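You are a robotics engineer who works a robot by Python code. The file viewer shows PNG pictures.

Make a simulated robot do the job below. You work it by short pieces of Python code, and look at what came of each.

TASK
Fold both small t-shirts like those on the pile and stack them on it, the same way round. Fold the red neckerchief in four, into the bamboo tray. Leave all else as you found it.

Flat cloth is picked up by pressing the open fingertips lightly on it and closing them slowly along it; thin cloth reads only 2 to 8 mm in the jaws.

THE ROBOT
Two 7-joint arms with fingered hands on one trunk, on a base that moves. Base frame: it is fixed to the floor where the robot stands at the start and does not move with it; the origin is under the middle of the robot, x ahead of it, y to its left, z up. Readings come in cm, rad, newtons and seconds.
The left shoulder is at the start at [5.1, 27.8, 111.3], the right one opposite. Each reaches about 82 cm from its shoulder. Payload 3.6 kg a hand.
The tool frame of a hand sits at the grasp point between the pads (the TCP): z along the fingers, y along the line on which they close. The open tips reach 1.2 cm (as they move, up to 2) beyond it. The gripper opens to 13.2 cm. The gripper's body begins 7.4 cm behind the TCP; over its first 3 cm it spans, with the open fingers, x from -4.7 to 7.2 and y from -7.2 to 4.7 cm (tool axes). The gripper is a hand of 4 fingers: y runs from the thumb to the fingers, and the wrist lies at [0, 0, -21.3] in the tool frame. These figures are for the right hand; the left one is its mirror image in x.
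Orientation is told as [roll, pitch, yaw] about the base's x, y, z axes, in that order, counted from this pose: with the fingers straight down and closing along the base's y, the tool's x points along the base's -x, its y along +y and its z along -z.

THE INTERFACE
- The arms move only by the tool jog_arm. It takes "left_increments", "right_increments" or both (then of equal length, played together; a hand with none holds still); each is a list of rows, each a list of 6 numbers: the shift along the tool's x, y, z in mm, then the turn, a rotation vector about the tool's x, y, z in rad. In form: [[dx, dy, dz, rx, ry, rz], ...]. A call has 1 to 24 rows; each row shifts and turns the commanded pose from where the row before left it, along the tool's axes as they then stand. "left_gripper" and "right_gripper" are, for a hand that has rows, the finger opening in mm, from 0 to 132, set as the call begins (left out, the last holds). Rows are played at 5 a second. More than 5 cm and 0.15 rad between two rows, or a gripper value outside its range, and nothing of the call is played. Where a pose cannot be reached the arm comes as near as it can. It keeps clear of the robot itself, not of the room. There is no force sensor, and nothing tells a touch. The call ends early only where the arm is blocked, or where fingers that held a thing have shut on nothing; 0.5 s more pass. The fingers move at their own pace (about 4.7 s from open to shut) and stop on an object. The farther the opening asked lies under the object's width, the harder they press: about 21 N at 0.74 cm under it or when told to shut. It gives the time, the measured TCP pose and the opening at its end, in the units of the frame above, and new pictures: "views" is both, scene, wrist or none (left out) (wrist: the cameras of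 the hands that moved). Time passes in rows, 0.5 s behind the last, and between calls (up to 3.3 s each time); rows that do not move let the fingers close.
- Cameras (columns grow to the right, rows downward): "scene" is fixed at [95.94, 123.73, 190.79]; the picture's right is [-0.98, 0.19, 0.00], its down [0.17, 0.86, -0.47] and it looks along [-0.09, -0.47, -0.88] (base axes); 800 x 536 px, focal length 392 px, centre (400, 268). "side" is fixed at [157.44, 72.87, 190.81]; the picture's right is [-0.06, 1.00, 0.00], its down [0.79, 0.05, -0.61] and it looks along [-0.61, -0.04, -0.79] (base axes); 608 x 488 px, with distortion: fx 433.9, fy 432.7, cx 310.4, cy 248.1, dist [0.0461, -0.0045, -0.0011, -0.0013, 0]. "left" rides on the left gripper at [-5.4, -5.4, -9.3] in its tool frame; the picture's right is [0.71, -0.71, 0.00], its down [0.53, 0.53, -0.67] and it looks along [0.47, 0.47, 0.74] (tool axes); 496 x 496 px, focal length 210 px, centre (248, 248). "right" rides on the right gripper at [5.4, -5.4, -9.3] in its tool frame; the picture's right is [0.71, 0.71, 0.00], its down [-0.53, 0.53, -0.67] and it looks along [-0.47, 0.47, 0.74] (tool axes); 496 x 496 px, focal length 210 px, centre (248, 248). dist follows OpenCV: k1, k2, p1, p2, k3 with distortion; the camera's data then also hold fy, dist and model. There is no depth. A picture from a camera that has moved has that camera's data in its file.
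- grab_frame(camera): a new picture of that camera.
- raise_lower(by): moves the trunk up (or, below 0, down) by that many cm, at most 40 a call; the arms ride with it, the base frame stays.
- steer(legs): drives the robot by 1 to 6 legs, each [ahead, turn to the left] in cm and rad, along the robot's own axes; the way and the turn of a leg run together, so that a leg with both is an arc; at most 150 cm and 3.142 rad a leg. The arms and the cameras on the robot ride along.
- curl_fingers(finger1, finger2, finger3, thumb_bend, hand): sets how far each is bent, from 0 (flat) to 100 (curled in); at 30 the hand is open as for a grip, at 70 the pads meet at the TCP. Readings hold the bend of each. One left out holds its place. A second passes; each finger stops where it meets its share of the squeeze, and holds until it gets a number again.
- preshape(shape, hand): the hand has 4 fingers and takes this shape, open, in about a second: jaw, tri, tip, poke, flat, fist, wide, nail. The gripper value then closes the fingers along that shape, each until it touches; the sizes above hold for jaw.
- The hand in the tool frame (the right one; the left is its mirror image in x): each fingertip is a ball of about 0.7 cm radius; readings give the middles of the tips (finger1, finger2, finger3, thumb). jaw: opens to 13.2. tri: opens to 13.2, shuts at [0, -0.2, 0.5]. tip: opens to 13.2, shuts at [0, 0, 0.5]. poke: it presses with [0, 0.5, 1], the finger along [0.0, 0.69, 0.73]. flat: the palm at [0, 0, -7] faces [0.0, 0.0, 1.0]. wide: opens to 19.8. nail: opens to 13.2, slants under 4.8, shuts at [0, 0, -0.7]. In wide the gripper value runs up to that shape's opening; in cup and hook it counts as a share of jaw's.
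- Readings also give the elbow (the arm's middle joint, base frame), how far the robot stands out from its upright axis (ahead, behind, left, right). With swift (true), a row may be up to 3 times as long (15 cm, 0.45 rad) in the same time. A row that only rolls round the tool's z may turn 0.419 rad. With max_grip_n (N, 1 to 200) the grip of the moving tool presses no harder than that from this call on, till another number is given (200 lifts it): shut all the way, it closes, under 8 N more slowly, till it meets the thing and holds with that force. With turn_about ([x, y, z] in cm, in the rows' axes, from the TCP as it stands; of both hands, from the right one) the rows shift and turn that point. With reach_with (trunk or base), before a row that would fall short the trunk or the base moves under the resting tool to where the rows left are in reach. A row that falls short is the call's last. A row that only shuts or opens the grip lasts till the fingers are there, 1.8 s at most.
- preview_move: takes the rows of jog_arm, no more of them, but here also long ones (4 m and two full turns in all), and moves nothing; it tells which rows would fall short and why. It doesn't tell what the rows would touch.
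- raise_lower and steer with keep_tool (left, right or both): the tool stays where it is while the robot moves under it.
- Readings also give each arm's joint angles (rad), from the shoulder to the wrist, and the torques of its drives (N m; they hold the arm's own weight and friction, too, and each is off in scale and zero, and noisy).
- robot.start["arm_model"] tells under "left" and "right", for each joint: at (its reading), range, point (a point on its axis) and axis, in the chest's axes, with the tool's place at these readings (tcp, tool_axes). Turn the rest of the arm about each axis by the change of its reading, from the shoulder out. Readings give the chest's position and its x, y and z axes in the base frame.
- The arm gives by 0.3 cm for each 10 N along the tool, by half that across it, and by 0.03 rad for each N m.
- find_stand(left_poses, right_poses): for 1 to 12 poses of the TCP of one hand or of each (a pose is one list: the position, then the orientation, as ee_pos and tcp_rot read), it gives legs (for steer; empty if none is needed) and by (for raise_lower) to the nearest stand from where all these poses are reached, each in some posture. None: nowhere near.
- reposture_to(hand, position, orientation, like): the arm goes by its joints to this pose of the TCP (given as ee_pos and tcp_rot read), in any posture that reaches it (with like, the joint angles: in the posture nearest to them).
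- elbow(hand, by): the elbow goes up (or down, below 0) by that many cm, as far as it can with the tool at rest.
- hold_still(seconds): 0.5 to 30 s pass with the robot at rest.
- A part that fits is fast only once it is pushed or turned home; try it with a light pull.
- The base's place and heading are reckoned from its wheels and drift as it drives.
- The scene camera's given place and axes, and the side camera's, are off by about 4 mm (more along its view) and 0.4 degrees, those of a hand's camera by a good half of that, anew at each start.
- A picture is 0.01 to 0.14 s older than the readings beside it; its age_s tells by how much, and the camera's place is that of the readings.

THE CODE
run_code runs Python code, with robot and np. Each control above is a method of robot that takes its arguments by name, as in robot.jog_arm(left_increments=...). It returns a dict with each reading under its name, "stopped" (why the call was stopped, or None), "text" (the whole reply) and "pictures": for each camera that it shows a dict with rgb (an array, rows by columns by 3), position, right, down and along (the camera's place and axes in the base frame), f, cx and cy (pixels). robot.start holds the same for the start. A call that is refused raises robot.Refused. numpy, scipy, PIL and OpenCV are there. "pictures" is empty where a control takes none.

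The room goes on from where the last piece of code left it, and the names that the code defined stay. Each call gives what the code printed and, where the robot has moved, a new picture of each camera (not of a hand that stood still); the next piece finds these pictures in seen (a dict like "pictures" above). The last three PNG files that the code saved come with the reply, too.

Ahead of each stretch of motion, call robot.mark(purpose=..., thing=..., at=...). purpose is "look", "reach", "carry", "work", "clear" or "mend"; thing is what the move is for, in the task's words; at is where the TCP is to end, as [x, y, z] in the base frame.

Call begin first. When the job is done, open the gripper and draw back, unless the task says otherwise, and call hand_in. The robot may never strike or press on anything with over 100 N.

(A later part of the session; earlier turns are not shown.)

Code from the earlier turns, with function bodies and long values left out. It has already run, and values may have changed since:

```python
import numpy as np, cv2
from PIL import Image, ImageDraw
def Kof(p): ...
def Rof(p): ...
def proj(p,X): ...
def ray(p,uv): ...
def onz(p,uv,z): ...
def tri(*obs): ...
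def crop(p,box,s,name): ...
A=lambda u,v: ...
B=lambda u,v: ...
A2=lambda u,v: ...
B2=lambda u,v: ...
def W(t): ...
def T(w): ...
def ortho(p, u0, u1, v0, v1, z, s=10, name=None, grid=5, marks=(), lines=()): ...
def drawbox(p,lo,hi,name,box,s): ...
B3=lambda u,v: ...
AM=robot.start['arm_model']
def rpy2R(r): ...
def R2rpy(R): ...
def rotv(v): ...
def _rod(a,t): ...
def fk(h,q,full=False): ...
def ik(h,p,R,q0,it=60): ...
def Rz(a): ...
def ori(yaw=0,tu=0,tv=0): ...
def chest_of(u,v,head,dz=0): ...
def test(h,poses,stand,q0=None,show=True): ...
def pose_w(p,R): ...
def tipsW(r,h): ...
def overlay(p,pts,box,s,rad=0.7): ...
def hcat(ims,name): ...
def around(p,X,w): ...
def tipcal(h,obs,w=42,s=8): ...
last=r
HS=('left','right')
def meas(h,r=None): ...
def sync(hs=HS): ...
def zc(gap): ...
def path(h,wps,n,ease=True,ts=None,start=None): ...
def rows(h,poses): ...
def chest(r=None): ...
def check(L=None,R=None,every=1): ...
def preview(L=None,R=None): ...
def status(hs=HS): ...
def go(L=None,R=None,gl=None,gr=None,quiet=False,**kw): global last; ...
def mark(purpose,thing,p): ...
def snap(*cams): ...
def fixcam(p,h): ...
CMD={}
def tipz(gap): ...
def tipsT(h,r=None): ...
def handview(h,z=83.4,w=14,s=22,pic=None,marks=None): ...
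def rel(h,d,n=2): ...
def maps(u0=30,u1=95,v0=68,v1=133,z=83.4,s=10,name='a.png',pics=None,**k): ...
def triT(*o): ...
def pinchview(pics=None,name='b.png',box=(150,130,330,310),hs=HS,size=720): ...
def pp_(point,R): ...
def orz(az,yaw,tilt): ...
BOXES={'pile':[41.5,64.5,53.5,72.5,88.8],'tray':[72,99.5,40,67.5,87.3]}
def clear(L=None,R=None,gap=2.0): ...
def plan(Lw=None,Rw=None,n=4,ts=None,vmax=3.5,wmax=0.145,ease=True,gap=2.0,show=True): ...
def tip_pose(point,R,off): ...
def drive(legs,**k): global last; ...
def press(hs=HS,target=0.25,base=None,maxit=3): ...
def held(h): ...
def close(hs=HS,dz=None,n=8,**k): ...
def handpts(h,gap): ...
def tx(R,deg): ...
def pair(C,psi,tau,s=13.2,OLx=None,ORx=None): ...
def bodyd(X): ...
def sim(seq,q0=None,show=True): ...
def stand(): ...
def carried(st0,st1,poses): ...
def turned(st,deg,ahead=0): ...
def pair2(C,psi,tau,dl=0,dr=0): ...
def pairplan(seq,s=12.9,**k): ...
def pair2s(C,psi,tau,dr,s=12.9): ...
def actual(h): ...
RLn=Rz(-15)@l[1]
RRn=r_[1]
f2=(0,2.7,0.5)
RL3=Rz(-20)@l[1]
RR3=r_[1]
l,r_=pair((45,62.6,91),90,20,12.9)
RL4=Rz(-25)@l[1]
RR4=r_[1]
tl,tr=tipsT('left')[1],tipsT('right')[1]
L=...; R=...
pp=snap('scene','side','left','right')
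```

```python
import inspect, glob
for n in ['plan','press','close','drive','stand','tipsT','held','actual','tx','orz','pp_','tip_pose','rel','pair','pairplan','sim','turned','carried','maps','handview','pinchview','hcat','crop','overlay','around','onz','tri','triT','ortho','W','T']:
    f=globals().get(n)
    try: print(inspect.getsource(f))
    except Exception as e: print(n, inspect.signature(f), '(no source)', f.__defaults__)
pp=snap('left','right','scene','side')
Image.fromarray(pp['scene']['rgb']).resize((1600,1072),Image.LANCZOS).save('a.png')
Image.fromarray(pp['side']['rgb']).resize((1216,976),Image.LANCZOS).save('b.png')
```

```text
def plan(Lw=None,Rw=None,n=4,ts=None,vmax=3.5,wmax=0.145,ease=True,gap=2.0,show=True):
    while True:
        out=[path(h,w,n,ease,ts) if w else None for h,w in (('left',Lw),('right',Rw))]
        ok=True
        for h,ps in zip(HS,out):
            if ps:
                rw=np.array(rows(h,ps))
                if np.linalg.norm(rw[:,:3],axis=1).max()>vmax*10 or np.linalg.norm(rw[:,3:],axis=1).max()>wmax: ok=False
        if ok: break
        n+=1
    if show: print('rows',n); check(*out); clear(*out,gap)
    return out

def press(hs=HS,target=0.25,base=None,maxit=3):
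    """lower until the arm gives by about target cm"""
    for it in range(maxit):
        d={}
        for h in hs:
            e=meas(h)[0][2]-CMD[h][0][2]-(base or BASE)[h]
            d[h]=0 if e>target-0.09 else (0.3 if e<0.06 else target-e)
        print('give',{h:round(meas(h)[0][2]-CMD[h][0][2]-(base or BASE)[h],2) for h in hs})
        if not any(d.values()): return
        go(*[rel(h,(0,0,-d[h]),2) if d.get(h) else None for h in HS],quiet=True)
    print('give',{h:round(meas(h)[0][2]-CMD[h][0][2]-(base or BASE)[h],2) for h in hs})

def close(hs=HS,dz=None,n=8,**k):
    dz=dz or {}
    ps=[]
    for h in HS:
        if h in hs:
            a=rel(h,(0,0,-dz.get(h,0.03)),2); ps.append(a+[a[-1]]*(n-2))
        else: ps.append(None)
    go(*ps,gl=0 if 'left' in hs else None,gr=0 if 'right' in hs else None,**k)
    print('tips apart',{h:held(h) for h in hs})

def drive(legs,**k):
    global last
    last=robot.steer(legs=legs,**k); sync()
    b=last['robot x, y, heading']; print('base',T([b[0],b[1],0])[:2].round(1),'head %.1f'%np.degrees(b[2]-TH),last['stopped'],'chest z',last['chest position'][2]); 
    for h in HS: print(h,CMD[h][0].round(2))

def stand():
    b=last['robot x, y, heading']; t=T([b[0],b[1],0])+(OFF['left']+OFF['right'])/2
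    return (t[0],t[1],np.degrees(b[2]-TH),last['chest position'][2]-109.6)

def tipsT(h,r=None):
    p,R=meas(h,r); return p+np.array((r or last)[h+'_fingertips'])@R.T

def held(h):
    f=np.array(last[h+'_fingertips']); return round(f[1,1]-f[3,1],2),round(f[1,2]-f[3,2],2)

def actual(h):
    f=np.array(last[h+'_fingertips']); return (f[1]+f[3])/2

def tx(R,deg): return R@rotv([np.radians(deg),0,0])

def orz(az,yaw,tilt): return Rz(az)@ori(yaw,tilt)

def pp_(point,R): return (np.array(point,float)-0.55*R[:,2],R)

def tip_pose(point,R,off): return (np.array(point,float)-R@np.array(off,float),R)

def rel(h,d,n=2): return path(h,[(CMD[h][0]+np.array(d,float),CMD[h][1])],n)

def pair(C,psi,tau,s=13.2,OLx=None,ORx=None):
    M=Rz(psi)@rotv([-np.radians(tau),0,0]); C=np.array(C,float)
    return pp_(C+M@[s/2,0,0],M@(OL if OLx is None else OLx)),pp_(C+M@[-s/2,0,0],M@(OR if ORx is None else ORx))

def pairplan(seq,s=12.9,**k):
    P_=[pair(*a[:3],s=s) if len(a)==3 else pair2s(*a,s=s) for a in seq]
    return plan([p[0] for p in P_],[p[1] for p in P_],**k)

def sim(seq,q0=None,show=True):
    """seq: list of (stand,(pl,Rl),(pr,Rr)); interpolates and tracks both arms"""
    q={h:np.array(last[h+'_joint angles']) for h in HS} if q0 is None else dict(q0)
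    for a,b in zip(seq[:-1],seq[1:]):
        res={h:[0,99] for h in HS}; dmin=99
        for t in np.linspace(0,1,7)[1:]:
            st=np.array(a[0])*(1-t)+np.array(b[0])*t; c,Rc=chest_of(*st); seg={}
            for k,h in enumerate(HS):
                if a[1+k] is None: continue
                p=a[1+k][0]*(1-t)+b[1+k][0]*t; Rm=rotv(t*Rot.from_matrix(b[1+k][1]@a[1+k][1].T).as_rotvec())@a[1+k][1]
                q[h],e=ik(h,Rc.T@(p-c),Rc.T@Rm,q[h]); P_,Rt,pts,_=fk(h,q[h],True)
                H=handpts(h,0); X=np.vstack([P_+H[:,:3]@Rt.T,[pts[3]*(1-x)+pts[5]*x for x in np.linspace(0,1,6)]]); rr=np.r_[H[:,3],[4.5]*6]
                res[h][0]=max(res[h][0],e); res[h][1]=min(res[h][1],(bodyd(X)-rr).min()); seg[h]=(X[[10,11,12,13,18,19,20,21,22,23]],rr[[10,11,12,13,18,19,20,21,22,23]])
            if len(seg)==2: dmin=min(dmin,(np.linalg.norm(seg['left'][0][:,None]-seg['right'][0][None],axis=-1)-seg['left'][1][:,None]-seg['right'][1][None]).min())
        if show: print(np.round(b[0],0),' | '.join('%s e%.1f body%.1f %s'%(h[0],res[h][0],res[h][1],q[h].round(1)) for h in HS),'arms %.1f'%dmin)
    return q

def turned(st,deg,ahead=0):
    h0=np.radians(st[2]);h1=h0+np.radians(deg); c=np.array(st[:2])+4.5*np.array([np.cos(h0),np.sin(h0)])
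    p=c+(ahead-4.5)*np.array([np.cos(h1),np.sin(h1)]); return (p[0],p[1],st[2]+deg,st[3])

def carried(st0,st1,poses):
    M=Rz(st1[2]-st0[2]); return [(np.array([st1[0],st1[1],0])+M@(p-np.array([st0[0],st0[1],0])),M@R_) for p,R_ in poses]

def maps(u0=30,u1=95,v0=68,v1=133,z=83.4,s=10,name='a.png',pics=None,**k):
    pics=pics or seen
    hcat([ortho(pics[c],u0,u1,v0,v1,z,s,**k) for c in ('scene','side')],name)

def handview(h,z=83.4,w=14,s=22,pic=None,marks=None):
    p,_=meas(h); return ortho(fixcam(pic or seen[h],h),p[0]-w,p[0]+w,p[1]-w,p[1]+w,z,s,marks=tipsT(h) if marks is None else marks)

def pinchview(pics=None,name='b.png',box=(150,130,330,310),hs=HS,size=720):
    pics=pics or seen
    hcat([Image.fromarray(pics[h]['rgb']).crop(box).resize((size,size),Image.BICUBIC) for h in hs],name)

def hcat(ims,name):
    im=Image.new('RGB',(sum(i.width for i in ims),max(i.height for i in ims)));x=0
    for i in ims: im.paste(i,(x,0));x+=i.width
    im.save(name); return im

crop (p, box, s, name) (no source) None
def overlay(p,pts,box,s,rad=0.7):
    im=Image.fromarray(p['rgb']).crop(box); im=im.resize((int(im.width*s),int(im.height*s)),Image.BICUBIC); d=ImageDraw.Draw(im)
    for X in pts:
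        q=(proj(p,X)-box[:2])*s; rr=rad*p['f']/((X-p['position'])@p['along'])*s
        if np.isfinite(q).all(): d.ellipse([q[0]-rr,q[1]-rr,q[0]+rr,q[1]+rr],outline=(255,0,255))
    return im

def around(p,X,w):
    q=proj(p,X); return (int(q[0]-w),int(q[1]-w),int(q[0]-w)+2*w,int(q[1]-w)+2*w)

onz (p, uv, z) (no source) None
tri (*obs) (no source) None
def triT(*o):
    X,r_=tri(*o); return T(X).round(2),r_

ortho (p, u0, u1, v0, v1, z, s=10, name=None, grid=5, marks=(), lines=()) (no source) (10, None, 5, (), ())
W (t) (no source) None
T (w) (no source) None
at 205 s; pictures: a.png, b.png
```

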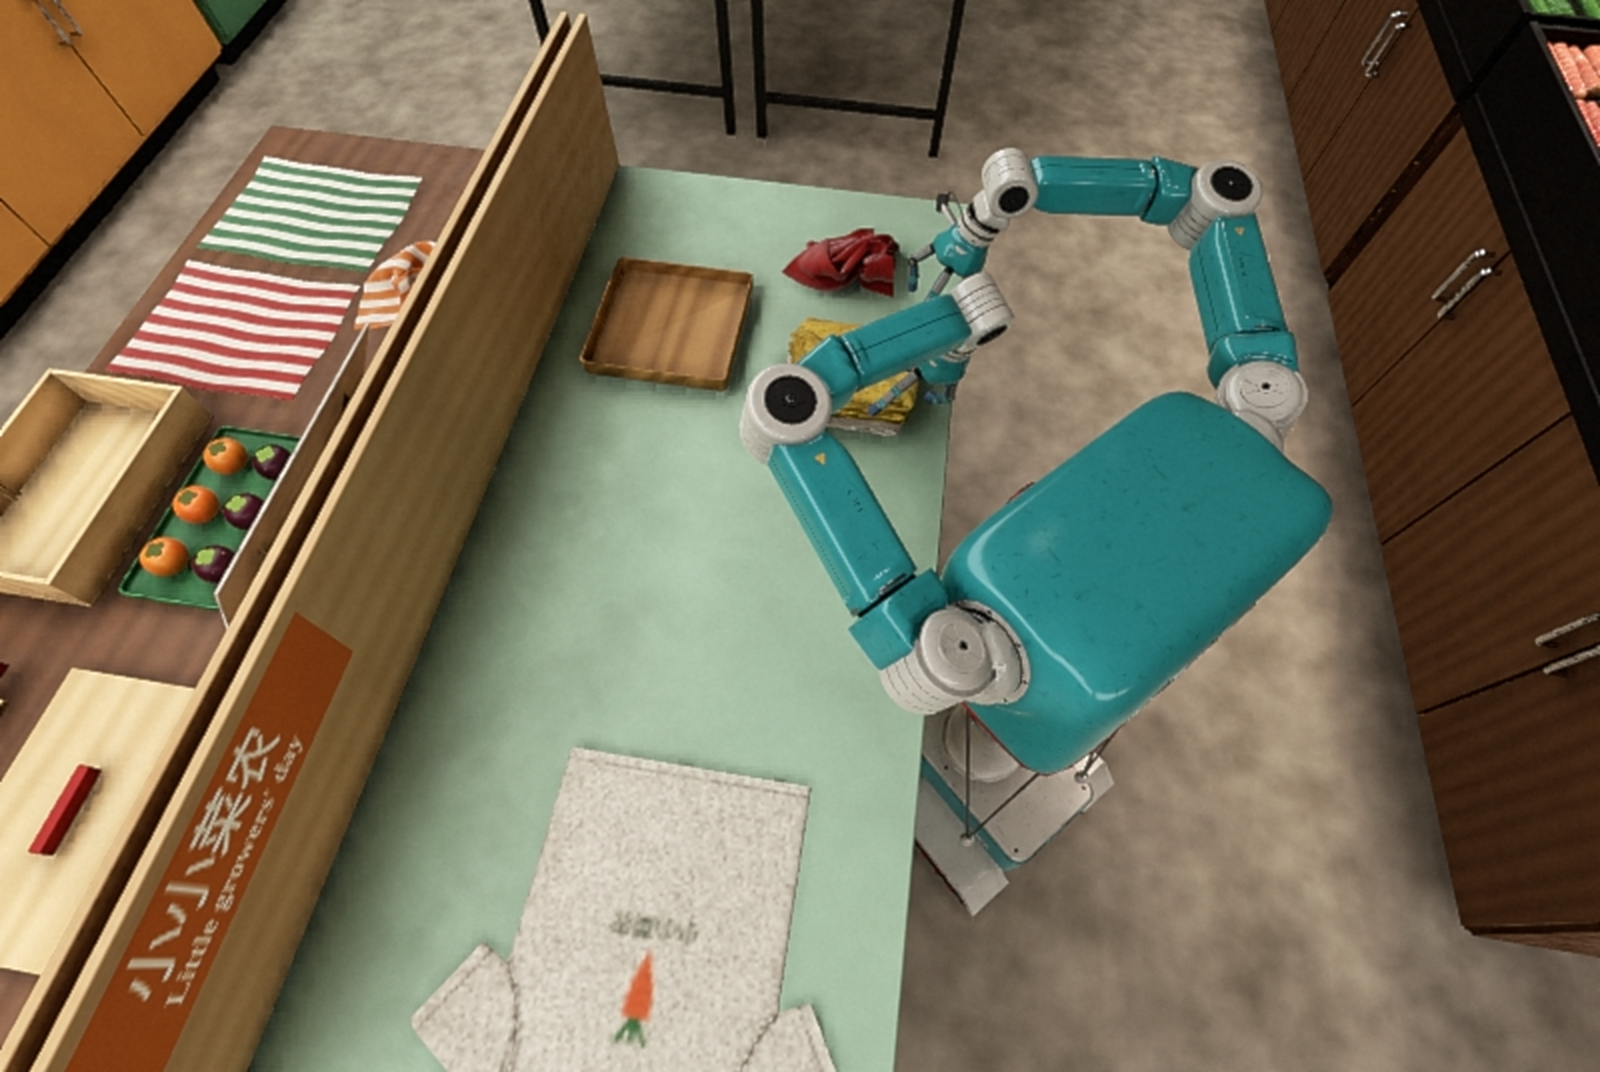

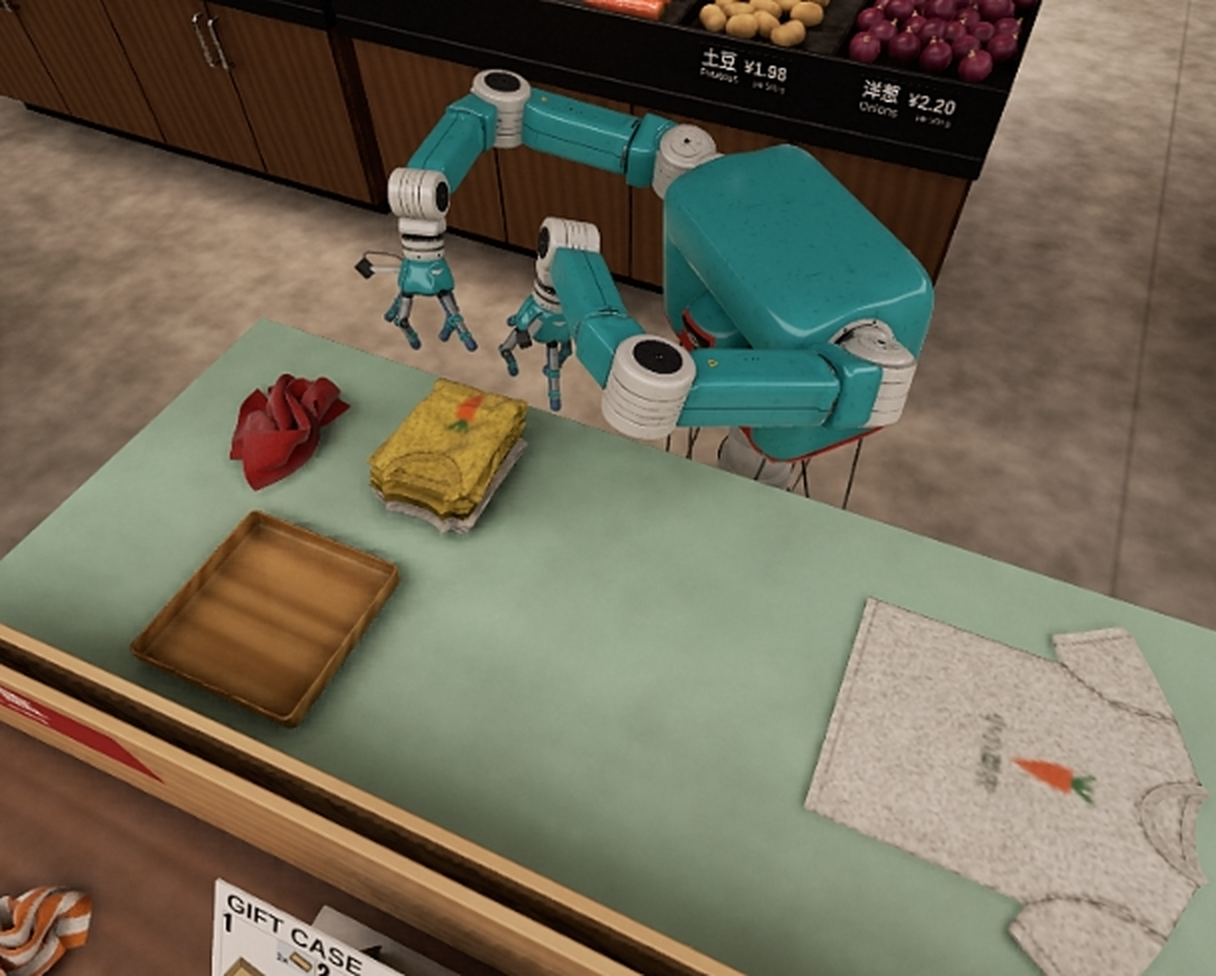

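```python
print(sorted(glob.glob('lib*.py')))
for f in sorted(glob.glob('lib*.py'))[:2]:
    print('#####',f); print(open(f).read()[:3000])
maps(30,100,120,185,83.4,11,'a.png',pp)
st=robot.start['pictures']
hcat([ortho(st['side'],35,72,46,80,88.5,18),ortho(pp['side'],35,72,46,80,91,18)],'b.png')
print(stand(), last['left_joint angles'], last['right_joint angles'])
print([k for k in last.keys()])
print(AM['left']['range'],AM['right']['range'])
```

```text
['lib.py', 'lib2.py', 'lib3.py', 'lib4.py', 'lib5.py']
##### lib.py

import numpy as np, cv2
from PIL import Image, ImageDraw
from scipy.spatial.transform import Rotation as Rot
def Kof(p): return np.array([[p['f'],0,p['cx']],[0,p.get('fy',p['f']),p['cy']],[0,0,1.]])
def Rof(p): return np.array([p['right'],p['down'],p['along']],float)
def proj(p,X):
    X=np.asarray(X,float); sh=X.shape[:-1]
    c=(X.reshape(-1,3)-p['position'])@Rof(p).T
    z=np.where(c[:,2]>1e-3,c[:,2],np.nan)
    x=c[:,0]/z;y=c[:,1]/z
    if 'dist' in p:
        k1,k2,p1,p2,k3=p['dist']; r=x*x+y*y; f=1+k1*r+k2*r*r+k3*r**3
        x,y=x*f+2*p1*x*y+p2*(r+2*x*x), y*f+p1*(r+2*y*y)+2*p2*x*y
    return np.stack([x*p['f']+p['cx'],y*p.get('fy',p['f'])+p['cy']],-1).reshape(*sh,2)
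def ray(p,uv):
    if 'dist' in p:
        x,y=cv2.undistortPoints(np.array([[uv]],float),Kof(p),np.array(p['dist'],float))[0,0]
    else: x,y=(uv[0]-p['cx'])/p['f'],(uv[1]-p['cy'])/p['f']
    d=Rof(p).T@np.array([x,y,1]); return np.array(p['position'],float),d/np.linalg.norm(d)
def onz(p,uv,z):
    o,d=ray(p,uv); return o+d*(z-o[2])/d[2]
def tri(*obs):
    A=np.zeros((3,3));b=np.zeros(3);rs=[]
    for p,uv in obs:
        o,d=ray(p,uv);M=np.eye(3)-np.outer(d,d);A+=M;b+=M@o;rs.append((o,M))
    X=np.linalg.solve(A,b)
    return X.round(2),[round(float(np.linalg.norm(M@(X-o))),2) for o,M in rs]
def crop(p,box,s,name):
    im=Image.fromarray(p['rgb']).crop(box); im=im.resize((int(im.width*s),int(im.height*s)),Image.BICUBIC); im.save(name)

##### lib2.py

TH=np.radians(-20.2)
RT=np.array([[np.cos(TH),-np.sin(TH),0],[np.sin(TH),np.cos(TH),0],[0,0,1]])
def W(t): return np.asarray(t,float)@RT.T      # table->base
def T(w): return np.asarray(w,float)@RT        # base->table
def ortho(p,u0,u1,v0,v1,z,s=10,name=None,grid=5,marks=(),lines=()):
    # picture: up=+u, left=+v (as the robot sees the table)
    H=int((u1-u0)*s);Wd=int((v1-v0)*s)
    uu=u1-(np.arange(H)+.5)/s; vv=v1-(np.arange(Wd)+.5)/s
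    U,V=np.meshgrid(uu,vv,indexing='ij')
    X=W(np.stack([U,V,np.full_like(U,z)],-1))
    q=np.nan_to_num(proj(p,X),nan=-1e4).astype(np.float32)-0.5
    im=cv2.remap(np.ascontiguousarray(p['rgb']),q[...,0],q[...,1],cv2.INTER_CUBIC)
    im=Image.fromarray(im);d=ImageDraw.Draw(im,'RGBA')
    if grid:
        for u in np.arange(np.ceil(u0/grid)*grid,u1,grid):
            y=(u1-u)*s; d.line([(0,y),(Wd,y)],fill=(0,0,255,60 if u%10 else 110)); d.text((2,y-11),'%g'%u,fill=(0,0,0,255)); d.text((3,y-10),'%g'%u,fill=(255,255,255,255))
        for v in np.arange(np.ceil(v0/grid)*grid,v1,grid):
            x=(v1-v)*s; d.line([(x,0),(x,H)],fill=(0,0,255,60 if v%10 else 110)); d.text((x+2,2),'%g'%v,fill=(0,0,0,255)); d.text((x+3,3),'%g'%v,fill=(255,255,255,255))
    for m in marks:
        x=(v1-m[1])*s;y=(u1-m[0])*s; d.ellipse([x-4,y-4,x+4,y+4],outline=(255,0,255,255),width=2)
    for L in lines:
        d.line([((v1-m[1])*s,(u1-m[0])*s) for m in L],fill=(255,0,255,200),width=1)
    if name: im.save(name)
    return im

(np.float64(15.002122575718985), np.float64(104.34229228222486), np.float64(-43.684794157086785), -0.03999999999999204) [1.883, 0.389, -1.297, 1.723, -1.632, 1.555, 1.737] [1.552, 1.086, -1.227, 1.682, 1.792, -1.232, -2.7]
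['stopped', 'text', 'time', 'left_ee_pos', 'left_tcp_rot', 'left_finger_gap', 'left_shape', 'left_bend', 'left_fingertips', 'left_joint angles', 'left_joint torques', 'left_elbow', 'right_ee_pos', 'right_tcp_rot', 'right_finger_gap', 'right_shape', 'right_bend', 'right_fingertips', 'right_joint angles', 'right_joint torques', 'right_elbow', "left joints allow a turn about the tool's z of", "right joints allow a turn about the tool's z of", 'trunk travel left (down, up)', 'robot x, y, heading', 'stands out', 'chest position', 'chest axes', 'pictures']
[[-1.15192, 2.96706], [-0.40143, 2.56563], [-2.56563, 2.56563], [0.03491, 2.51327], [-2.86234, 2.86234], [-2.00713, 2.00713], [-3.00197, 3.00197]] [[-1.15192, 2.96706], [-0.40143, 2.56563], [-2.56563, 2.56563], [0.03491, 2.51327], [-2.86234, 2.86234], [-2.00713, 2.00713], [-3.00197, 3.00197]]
at 205 s; pictures: a.png, b.png
```

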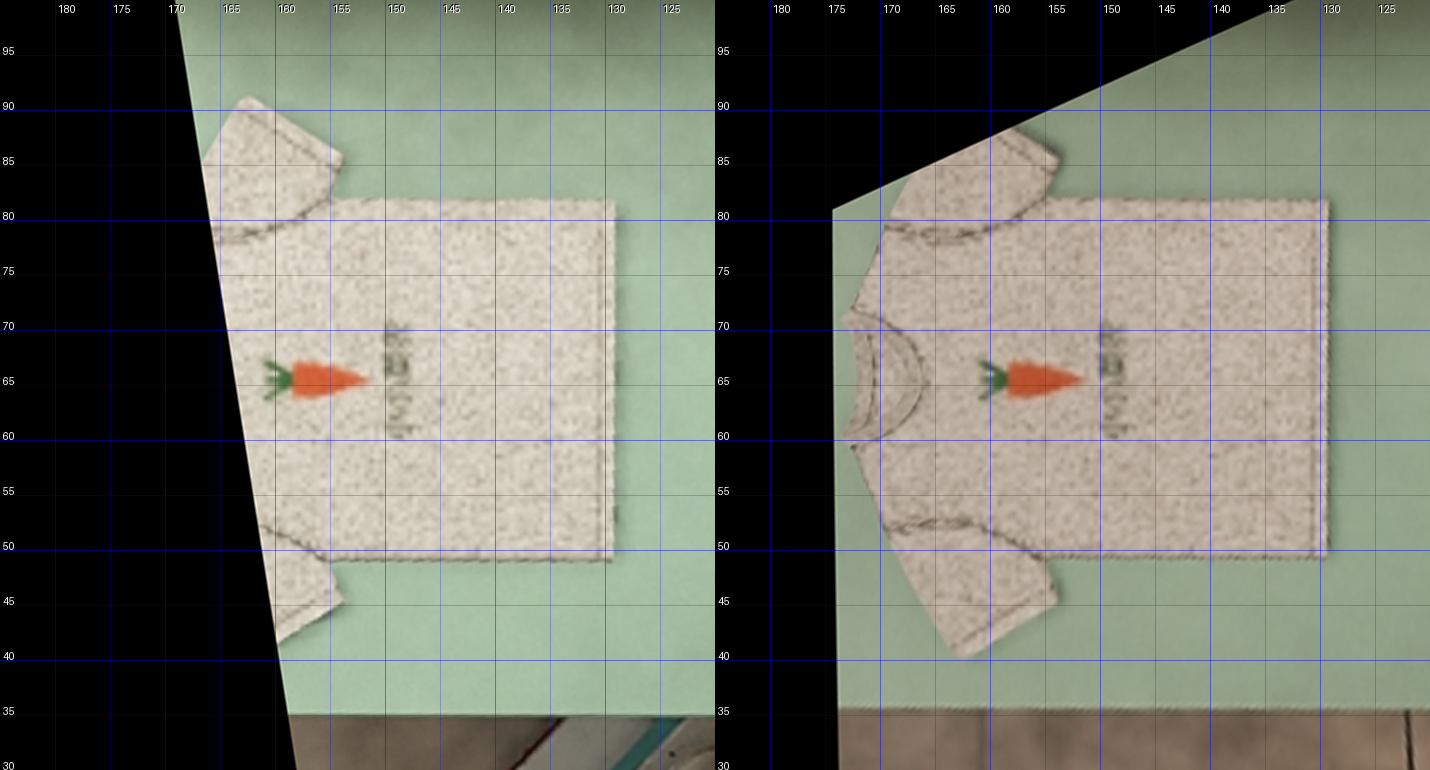

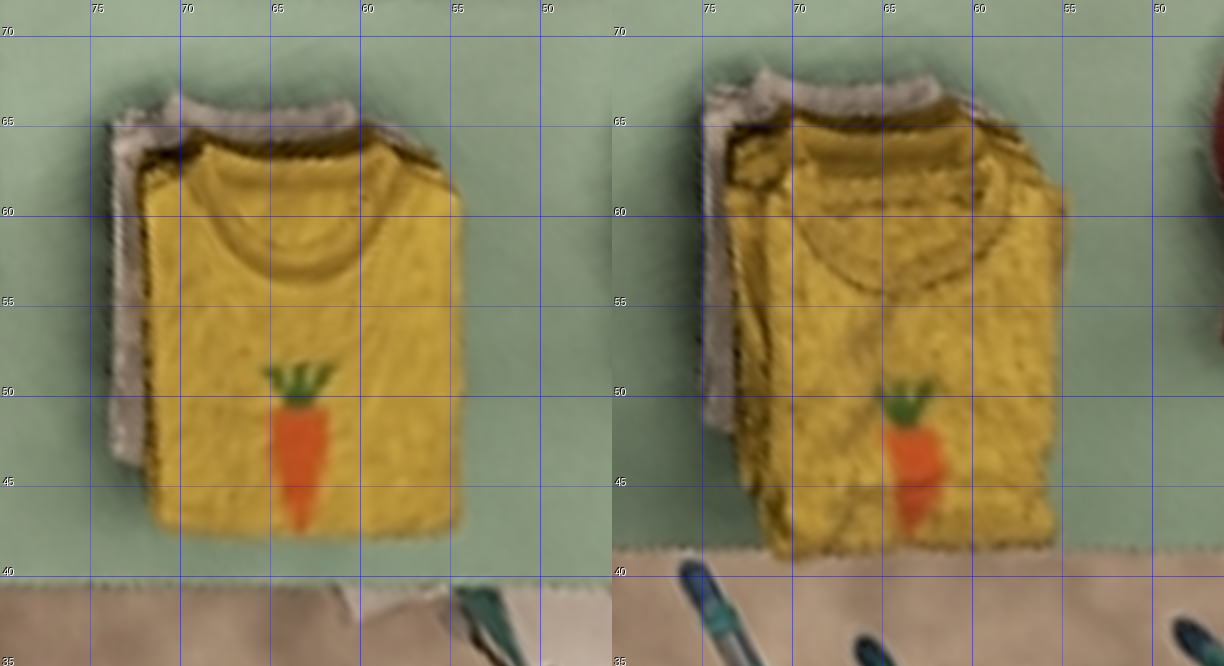

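```python
BOXES['pile'][4]=92.0
s0=stand(); cur=[CMD['left'],CMD['right']]
def fwd(st,d): return (st[0]+d*np.cos(np.radians(st[2])),st[1]+d*np.sin(np.radians(st[2])),st[2],st[3])
for back,hd in ((17,20),(18,22),(20,22)):
    s1=fwd(s0,-back); s2=turned(s1,hd-s1[2]); d=(14.3-s2[0])/np.cos(np.radians(hd)); s3=fwd(s2,d)
    print(back,hd,np.round(s1,1),np.round(s2,1),round(d,1),np.round(s3,1))
s1=fwd(s0,-18); s2=turned(s1,22-s1[2]); s3=fwd(s2,(14.3-s2[0])/np.cos(np.radians(22)))
O90=ori(90)
PL=np.array([55.7,168.5,83.35]);PR=np.array([55.7,130.6,83.55])
s4=turned(s3,-22)
print(s4)
def both(C,psi,tilt,half=18.9,yl=90,yr=90):
    M=Rz(psi); C=np.array(C,float)
    return pp_(C+M@[0,half,0],M@ori(yl,tilt)),pp_(C+M@[0,-half,0],M@ori(yr,tilt))
up=both((53,148,120),0,45)
seq=[(s0,*cur),(s3,*carried(s0,s3,cur)),(s3,pp_(PL+[0,0,8],O90),pp_(PR+[0,0,8],O90)),(s3,pp_(PL,O90),pp_(PR,O90)),(s3,*both((55,149.5,100),0,20)),(s3,*up),
 (s4,*both((42,119,120),0,45)),(s4,*both((42,119,112),0,40)),(s4,*both((55,119,97),0,30)),(s4,*both((67,119,87),0,20)),(s4,*both((73,119,85),0,15))]
q=sim(seq)
print(last['stands out'],last['trunk travel left (down, up)'])
```

```text
17 20 [  2.7 116.1 -43.7  -0. ] [  1.7 111.4  20.   -0. ] 13.4 [ 14.3 116.   20.   -0. ]
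18 22 [  2.  116.8 -43.7  -0. ] [  1.1 112.   22.   -0. ] 14.3 [ 14.3 117.3  22.   -0. ]
20 22 [  0.5 118.2 -43.7  -0. ] [ -0.4 113.4  22.   -0. ] 15.8 [ 14.3 119.3  22.   -0. ]
(np.float64(13.972327345550546), np.float64(119.01298672010944), np.float64(0.0), -0.03999999999999204)
[ 14. 117.  22.  -0.] l e0.0 body7.2 [ 1.9  0.4 -1.3  1.7 -1.6  1.6  1.7] | r e0.0 body20.3 [ 1.6  1.1 -1.2  1.7  1.8 -1.2 -2.7] arms 8.8
[ 14. 117.  22.  -0.] l e0.0 body17.3 [ 1.5  1.  -1.3  1.2 -1.5  1.5  0.2] | r e0.0 body19.1 [ 1.7  0.6 -1.5  1.6  1.8 -1.4 -1.4] arms 11.7
[ 14. 117.  22.  -0.] l e0.0 body26.2 [ 1.4  0.9 -1.4  1.2 -1.5  1.4  0.2] | r e0.0 body19.3 [ 1.6  0.5 -1.5  1.6  1.6 -1.3 -1.3] arms 26.9
[ 14. 117.  22.  -0.] l e0.0 body26.9 [ 1.5  1.3 -1.2  1.6 -1.5  1.3  0.3] | r e0.0 body15.6 [ 2.   0.6 -1.5  1.8  1.6 -1.5 -1.1] arms 26.8
[ 14. 117.  22.  -0.] l e0.0 body27.2 [ 1.7  1.5 -1.   1.7 -1.4  1.3  0.4] | r e0.0 body12.5 [ 2.4  0.6 -1.4  1.8  1.7 -1.8 -1.2] arms 26.8
[ 14. 119.   0.  -0.] l e0.0 body4.8 [ 2.2  1.3 -0.9  2.5 -1.2  1.8  1.8] | r e0.0 body4.8 [ 2.3  1.3 -1.   2.5  2.  -1.7 -1.4] arms 26.8
[ 14. 119.   0.  -0.] l e3.6 body4.0 [ 1.9  1.  -0.7  2.5 -1.3  2.   1.9] | r e3.6 body3.9 [ 1.9  1.  -0.7  2.5  1.9 -2.  -1.2] arms 23.5
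[ 14. 119.   0.  -0.] l e3.6 body4.7 [ 1.2  1.  -0.8  2.4 -2.   1.9  1.5] | r e3.6 body4.7 [ 1.2  1.  -0.8  2.4  1.1 -1.9 -1.6] arms 23.5
[ 14. 119.   0.  -0.] l e0.0 body12.7 [ 1.1  0.8 -0.9  1.8 -2.1  1.6  1.1] | r e0.0 body12.7 [ 1.1  0.8 -0.9  1.8  1.  -1.6 -2. ] arms 26.8
[ 14. 119.   0.  -0.] l e0.0 body23.1 [ 1.2  0.7 -1.   1.4 -2.   1.5  0.9] | r e0.0 body23.1 [ 1.2  0.7 -1.   1.4  1.1 -1.5 -2.3] arms 26.8
[61.0, 26.0, 34.0, 53.0] [-37.3, 30.2]
at 205 s; pictures: none, as the robot has not moved
```

```python
s1=fwd(s0,-18); s2=turned(s1,25-s1[2]); d=(14.3-s2[0])/np.cos(np.radians(25)); s3=fwd(s2,d); print(np.round(s3,1),d)
s4=fwd(s3,-15); s5=turned(s4,-25); print(np.round(s5,1))
up=both((53,146,120),0,35)
h_=89; vc=h_+20.4
seq=[(s3,pp_(PL+[0,0,8],O90),pp_(PR+[0,0,8],O90)),(s3,pp_(PL,O90),pp_(PR,O90)),(s3,*both((55,149.5,100),0,20)),(s3,*both((54,140,120),15,35)),
 (s5,*both((37,vc,120),0,35)),(s5,*both((38,vc,115),0,35)),(s5,*both((53,vc,99),0,30)),(s5,*both((66,vc,87),0,25)),(s5,*both((72,vc,85),0,25))]
q=sim(seq,q0={'left':np.array([1.5,1,-1.3,1.2,-1.5,1.5,.2]),'right':np.array([1.7,.6,-1.5,1.6,1.8,-1.4,-1.4])})
print('second fold')
seq=[(s5,*both((72,vc,90),0,25)),(s5,pp_((40,h_+29,83.4),O90),pp_((47,h_+1.5,83.5),O90)),(s5,pp_((53,h_+29,96),ori(90,10)),pp_((53,h_+1.5,90),ori(90,10))),(s5,pp_((66,h_+29,86),ori(90,15)),pp_((60,h_+1.5,85.5),ori(90,5))),(s5,pp_((72,h_+29,86),ori(90,25)),pp_((64,h_+1.5,85.5),ori(90,15)))]
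q=sim(seq,q0=q)
s6=fwd(turned(s5,-22),14.8); s7=turned(s6,29); print(np.round(s6,1),np.round(s7,1))
print('half fold')
seq=[seq[-1],(s6,*pair((62,h_+2,92),0,0,12.7)),(s6,*pair((62,h_+2,84),0,0,12.7)),(s6,*pair((62,h_+12,100),0,0,12.7)),(s7,*pair((62,h_+22,104),0,0,12.7)),(s7,*pair((62,h_+38,88),0,0,12.7)),(s7,*pair((62,h_+44,87),0,0,12.7))]
q=sim(seq,q0=q)
```

```text
[ 14.3 117.9  25.   -0. ] 14.497055049194646
[  0.3 113.5   0.   -0. ]
[ 14. 118.  25.  -0.] l e0.0 body24.9 [ 1.4  0.8 -1.4  1.1 -1.5  1.4  0.1] | r e0.0 body19.4 [ 1.6  0.6 -1.6  1.7  1.6 -1.3 -1.3] arms 26.9
[ 14. 118.  25.  -0.] l e0.0 body25.6 [ 1.5  1.2 -1.2  1.5 -1.5  1.4  0.3] | r e0.0 body15.3 [ 2.   0.6 -1.5  1.9  1.7 -1.5 -1.1] arms 26.8
[ 14. 118.  25.  -0.] l e0.0 body21.4 [ 1.9  1.2 -1.   1.9 -1.5  1.6  0.9] | r e0.0 body14.3 [ 2.2  1.1 -1.3  2.   1.7 -1.7 -1.6] arms 26.5
[  0. 113.   0.  -0.] l e0.0 body13.5 [ 2.1  1.1 -1.   2.1 -1.3  1.8  1.6] | r e0.0 body13.5 [ 2.2  1.4 -1.2  2.2  1.9 -1.6 -1.8] arms 26.5
[  0. 113.   0.  -0.] l e0.0 body11.1 [ 2.   1.1 -1.1  2.2 -1.4  1.7  1.6] | r e0.0 body11.6 [ 2.1  1.4 -1.2  2.3  1.8 -1.6 -1.8] arms 26.8
[  0. 113.   0.  -0.] l e0.0 body11.4 [ 1.7  0.9 -1.3  1.9 -1.9  1.4  1.4] | r e0.0 body11.8 [ 1.7  1.2 -1.5  2.   1.3 -1.2 -1.9] arms 26.8
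[  0. 113.   0.  -0.] l e0.0 body21.1 [ 1.5  0.6 -1.4  1.2 -1.9  1.1  1. ] | r e0.0 body22.5 [ 1.5  0.8 -1.5  1.3  1.4 -1.  -2.3] arms 26.8
[  0. 113.   0.  -0.] l e0.0 body19.0 [ 1.5  0.3 -1.4  0.6 -1.8  1.1  0.6] | r e0.0 body21.5 [ 1.5  0.6 -1.5  0.8  1.5 -1.  -2.6] arms 26.8
second fold
[  0. 113.   0.  -0.] l e0.0 body16.2 [ 1.5  0.5 -1.4  1.8 -1.7  1.4  1.5] | r e0.0 body23.0 [ 1.5  1.  -1.5  1.8  1.6 -1.3 -2.1] arms 17.4
[  0. 113.   0.  -0.] l e0.0 body17.8 [ 1.7  0.5 -1.3  1.4 -1.6  1.5  1.2] | r e0.0 body24.4 [ 1.6  1.  -1.5  1.7  1.6 -1.3 -2.1] arms 16.9
[  0. 113.   0.  -0.] l e0.0 body16.6 [ 1.6  0.1 -1.4  0.5 -1.7  1.3  0.7] | r e0.0 body23.8 [ 1.5  0.8 -1.5  1.2  1.7 -1.3 -2.4] arms 16.6
[  0. 113.   0.  -0.] l e2.0 body14.5 [ 1.6  0.1 -1.6  0.4 -1.6  1.1  0.7] | r e0.0 body23.7 [ 1.5  0.8 -1.5  1.2  1.5 -1.2 -2.4] arms 16.6
[ 14.3 109.6 -22.   -0. ] [ 14.  107.4   7.   -0. ]
half fold
[ 14. 110. -22.  -0.] l e0.0 body16.2 [ 1.7  0.1 -1.4  0.5 -1.3  1.7 -0.8] | r e0.0 body17.9 [ 1.7  0.5 -1.4  1.6  1.6 -1.4 -0.2] arms 3.4
[ 14. 110. -22.  -0.] l e0.0 body15.9 [ 1.6  0.1 -1.4  0.4 -1.4  1.5 -0.9] | r e0.0 body18.3 [ 1.6  0.5 -1.5  1.6  1.5 -1.3 -0.2] arms 3.0
[ 14. 110. -22.  -0.] l e0.0 body17.4 [ 1.8  0.6 -1.4  1.1 -1.3  1.7 -0.6] | r e0.0 body13.5 [ 1.9  0.3 -1.3  1.4  1.7 -1.5 -0.1] arms 4.5
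[ 14. 107.   7.  -0.] l e1.7 body11.1 [ 2.  -0.1 -1.4  0.1 -1.3  1.9 -1.4] | r e0.0 body13.3 [ 2.   0.6 -1.3  1.6  1.8 -1.6  0.3] arms -3.3
[ 14. 107.   7.  -0.] l e0.2 body12.9 [ 1.6  0.5 -1.5  1.  -1.4  1.6 -1.2] | r e0.0 body12.6 [ 1.8 -0.1 -1.5  0.9  1.7 -1.4  0.2] arms -3.9
[ 14. 107.   7.  -0.] l e0.0 body20.3 [ 1.6  0.6 -1.5  1.  -1.4  1.5 -1.3] | r e1.2 body5.8 [ 1.9 -0.4 -1.6  0.4  1.8 -1.4 -0. ] arms -2.3
at 205 s; pictures: none, as the robot has not moved
```

```python
s1=fwd(turned(s0,-68-s0[2]),-46); s2=turned(s1,70); d=(14.6-s2[0]); s3=fwd(s2,d); print(np.round(s1,1),np.round(s2,1),np.round(s3,1),d)
PL=np.array([75.0,168.6,83.35]);PR=np.array([75.0,130.6,83.55])
h_=118; vc=h_+20.5
c3=carried(s0,s3,cur); print([c[0].round(1) for c in c3])
s4=turned(s3,-10)
seq=[(s3,*c3),(s3,pp_(PL+[-5,0,8],ori(90,10)),pp_(PR+[-5,0,8],ori(90,10))),(s3,pp_(PL,O90),pp_(PR,O90)),(s3,*both((76,149.5,100),0,20)),(s3,*both((82,vc,120),0,45)),
 (s3,*both((66,vc,101),0,20)),(s3,*both((52,vc,88),0,0)),(s3,*both((44.5,vc,85),0,0))]
q=sim(seq)
print('second fold')
seq=[seq[-1],(s3,*both((50,vc,92),0,0)),(s3,pp_((74.5,h_+29,83.4),O90),pp_((67,h_+1.5,83.5),O90)),(s3,pp_((62,h_+29,96),ori(90,0)),pp_((62,h_+1.5,90),ori(90,0))),(s3,pp_((49,h_+29,86),ori(90,0)),pp_((56,h_+1.5,85.5),ori(90,0))),(s3,pp_((43,h_+29,86),ori(90,0)),pp_((52,h_+1.5,85.5),ori(90,0)))]
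q=sim(seq,q0=q)
s6=turned(s3,-22); s7=turned(s6,22); print(np.round(s6,1),np.round(s7,1))
print('half fold')
seq=[seq[-1],(s6,*pair((53,h_+2,92),0,0,12.7)),(s6,*pair((53,h_+2,84),0,0,12.7)),(s6,*pair((53,h_+12,100),0,0,12.7)),(s7,*pair((53,h_+22,104),0,0,12.7)),(s7,*pair((53,h_+38,88),0,0,12.7)),(s7,*pair((53,h_+44,87),0,0,12.7))]
q=sim(seq,q0=q)
def calib(pp,name='c.png',w=22,s=9):
    ims=[]
    for h in HS:
        X=W(tipsT(h))
        for c in ('scene','side'): ims.append(overlay(pp[c],X,around(pp[c],X.mean(0),w if c=='side' else w+10),s if c=='side' else s*w/(w+10)))
    hcat(ims,name)
calib(pp,'a.png',w=30,s=6.5)
```

```text
[ -0.7 148.1 -68.   -0. ] [ -3.5 143.7   2.   -0. ] [ 14.6 144.4   2.   -0. ] 18.07286230491951
[array([ 55.7, 140.5,  99.8]), array([ 68.2, 128.4,  99.7])]
[ 15. 144.   2.  -0.] l e0.0 body16.9 [ 1.5  0.9 -1.4  1.5 -1.6  1.4  0.9] | r e0.0 body23.0 [ 1.6  0.8 -1.4  1.5  1.6 -1.4 -2. ] arms 13.1
[ 15. 144.   2.  -0.] l e0.0 body22.1 [ 1.5  0.6 -1.4  0.9 -1.5  1.4  0.5] | r e0.0 body20.9 [ 1.5  0.5 -1.5  0.9  1.7 -1.4 -2.4] arms 27.0
[ 15. 144.   2.  -0.] l e0.0 body22.8 [ 1.7  0.9 -1.3  1.3 -1.6  1.4  0.8] | r e0.0 body21.4 [ 1.8  0.8 -1.4  1.4  1.5 -1.4 -2.1] arms 26.8
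[ 15. 144.   2.  -0.] l e0.0 body18.0 [ 2.   0.6 -1.3  1.  -1.8  1.3  0.8] | r e0.0 body22.2 [ 1.9  1.  -1.3  1.3  1.4 -1.3 -2.4] arms 26.8
[ 15. 144.   2.  -0.] l e0.0 body19.0 [ 1.8  0.8 -1.3  1.7 -1.6  1.5  1.3] | r e0.0 body22.5 [ 1.7  1.3 -1.4  1.9  1.6 -1.4 -2.1] arms 26.8
[ 15. 144.   2.  -0.] l e0.0 body15.6 [ 1.5  0.8 -1.4  2.  -1.5  1.4  1.5] | r e0.0 body17.9 [ 1.5  1.3 -1.5  2.2  1.6 -1.3 -1.9] arms 26.8
[ 15. 144.   2.  -0.] l e0.0 body8.3 [ 1.5  0.8 -1.4  2.3 -1.7  1.4  1.8] | r e0.0 body11.0 [ 0.7  1.1 -0.7  2.5  1.4 -1.8 -1.7] arms 26.8
second fold
[ 15. 144.   2.  -0.] l e0.0 body9.2 [ 1.6  0.9 -1.3  2.1 -1.5  1.5  1.5] | r e0.0 body11.7 [ 0.9  1.1 -0.6  2.3  1.6 -1.9 -1.8] arms 26.8
[ 15. 144.   2.  -0.] l e1.2 body14.8 [ 1.6  0.  -1.4  0.4 -1.5  1.4  0.6] | r e0.0 body18.6 [ 1.   0.8 -0.8  1.5  1.2 -1.8 -2.3] arms 17.8
[ 15. 144.   2.  -0.] l e0.0 body16.2 [ 1.8  0.5 -1.3  1.4 -1.4  1.6  1.2] | r e0.0 body24.9 [ 1.   0.9 -0.7  1.8  1.4 -1.9 -2.1] arms 16.9
[ 15. 144.   2.  -0.] l e0.0 body11.1 [ 1.6  0.5 -1.5  1.9 -1.6  1.4  1.7] | r e0.0 body21.8 [ 0.9  1.  -0.7  2.1  1.3 -1.8 -2. ] arms 16.9
[ 15. 144.   2.  -0.] l e0.0 body5.2 [ 1.6  0.5 -1.5  2.1 -1.6  1.4  1.9] | r e0.0 body18.0 [ 0.8  1.  -0.7  2.2  1.4 -1.8 -1.9] arms 17.5
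[ 14.9 146.1 -20.   -0. ] [ 14.6 144.4   2.   -0. ]
half fold
[ 15. 146. -20.  -0.] l e0.3 body8.4 [ 1.8 -0.2 -1.3  0.2 -1.4  1.7 -0.8] | r e0.0 body14.1 [ 1.1  0.7 -0.8  2.1  1.3 -2.  -0.1] arms 2.1
[ 15. 146. -20.  -0.] l e0.5 body8.3 [ 1.7 -0.2 -1.5  0.2 -1.3  1.5 -0.8] | r e0.0 body14.2 [ 1.   0.7 -0.9  2.1  1.1 -1.8 -0.2] arms 4.1
[ 15. 146. -20.  -0.] l e0.0 body13.2 [ 1.9  0.4 -1.4  1.2 -1.2  1.7 -0.4] | r e0.0 body7.3 [ 1.5  0.5 -0.9  2.   1.5 -2.   0.1] arms 5.8
[ 15. 144.   2.  -0.] l e0.0 body14.5 [ 2.   0.2 -1.3  1.  -1.2  1.8 -0.7] | r e0.0 body4.1 [ 1.6  0.5 -0.9  2.   1.8 -2.   0.6] arms 4.7
[ 15. 144.   2.  -0.] l e0.0 body15.8 [ 1.6  0.7 -1.4  1.6 -1.4  1.5 -0.7] | r e0.0 body4.1 [ 1.6  0.  -1.2  1.6  1.3 -1.7  0.6] arms 5.2
[ 15. 144.   2.  -0.] l e0.0 body20.7 [ 1.6  0.8 -1.5  1.7 -1.4  1.5 -0.8] | r e0.0 body5.3 [ 1.6 -0.1 -1.2  1.3  1.3 -1.7  0.5] arms 4.5
at 205 s; pictures: a.png
```

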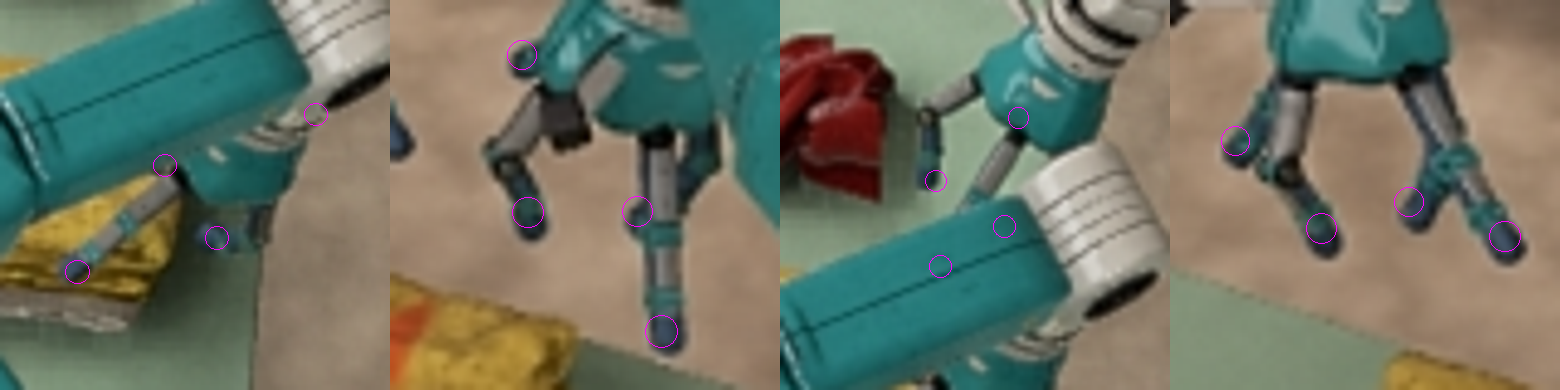

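```python
mark('reach','white t-shirt',(75,168.6,84))
drive([[-12,-0.45],[-32,0],[0,float(np.radians(71.5))]])
print(stand(),last['time'])
pp=snap('left','right','scene','side'); calib(pp,'a.png',w=30,s=6.5)
Image.fromarray(pp['scene']['rgb']).resize((1200,804),Image.LANCZOS).save('b.png')
hcat([Image.fromarray(pp[h]['rgb']).resize((744,744)) for h in HS],'c.png')
```

```text
base [ -3.4 137.3] head 4.8 None chest z 109.55
left [ 38.68 135.36  99.8 ]
right [ 52.33 123.74  99.76]
(np.float64(-1.947989333609537), np.float64(136.9447263364675), np.float64(4.787435310980854), -0.04999999999999716) 212.3
at 212 s; pictures: scene, right, left, side, a.png, b.png, c.png
```

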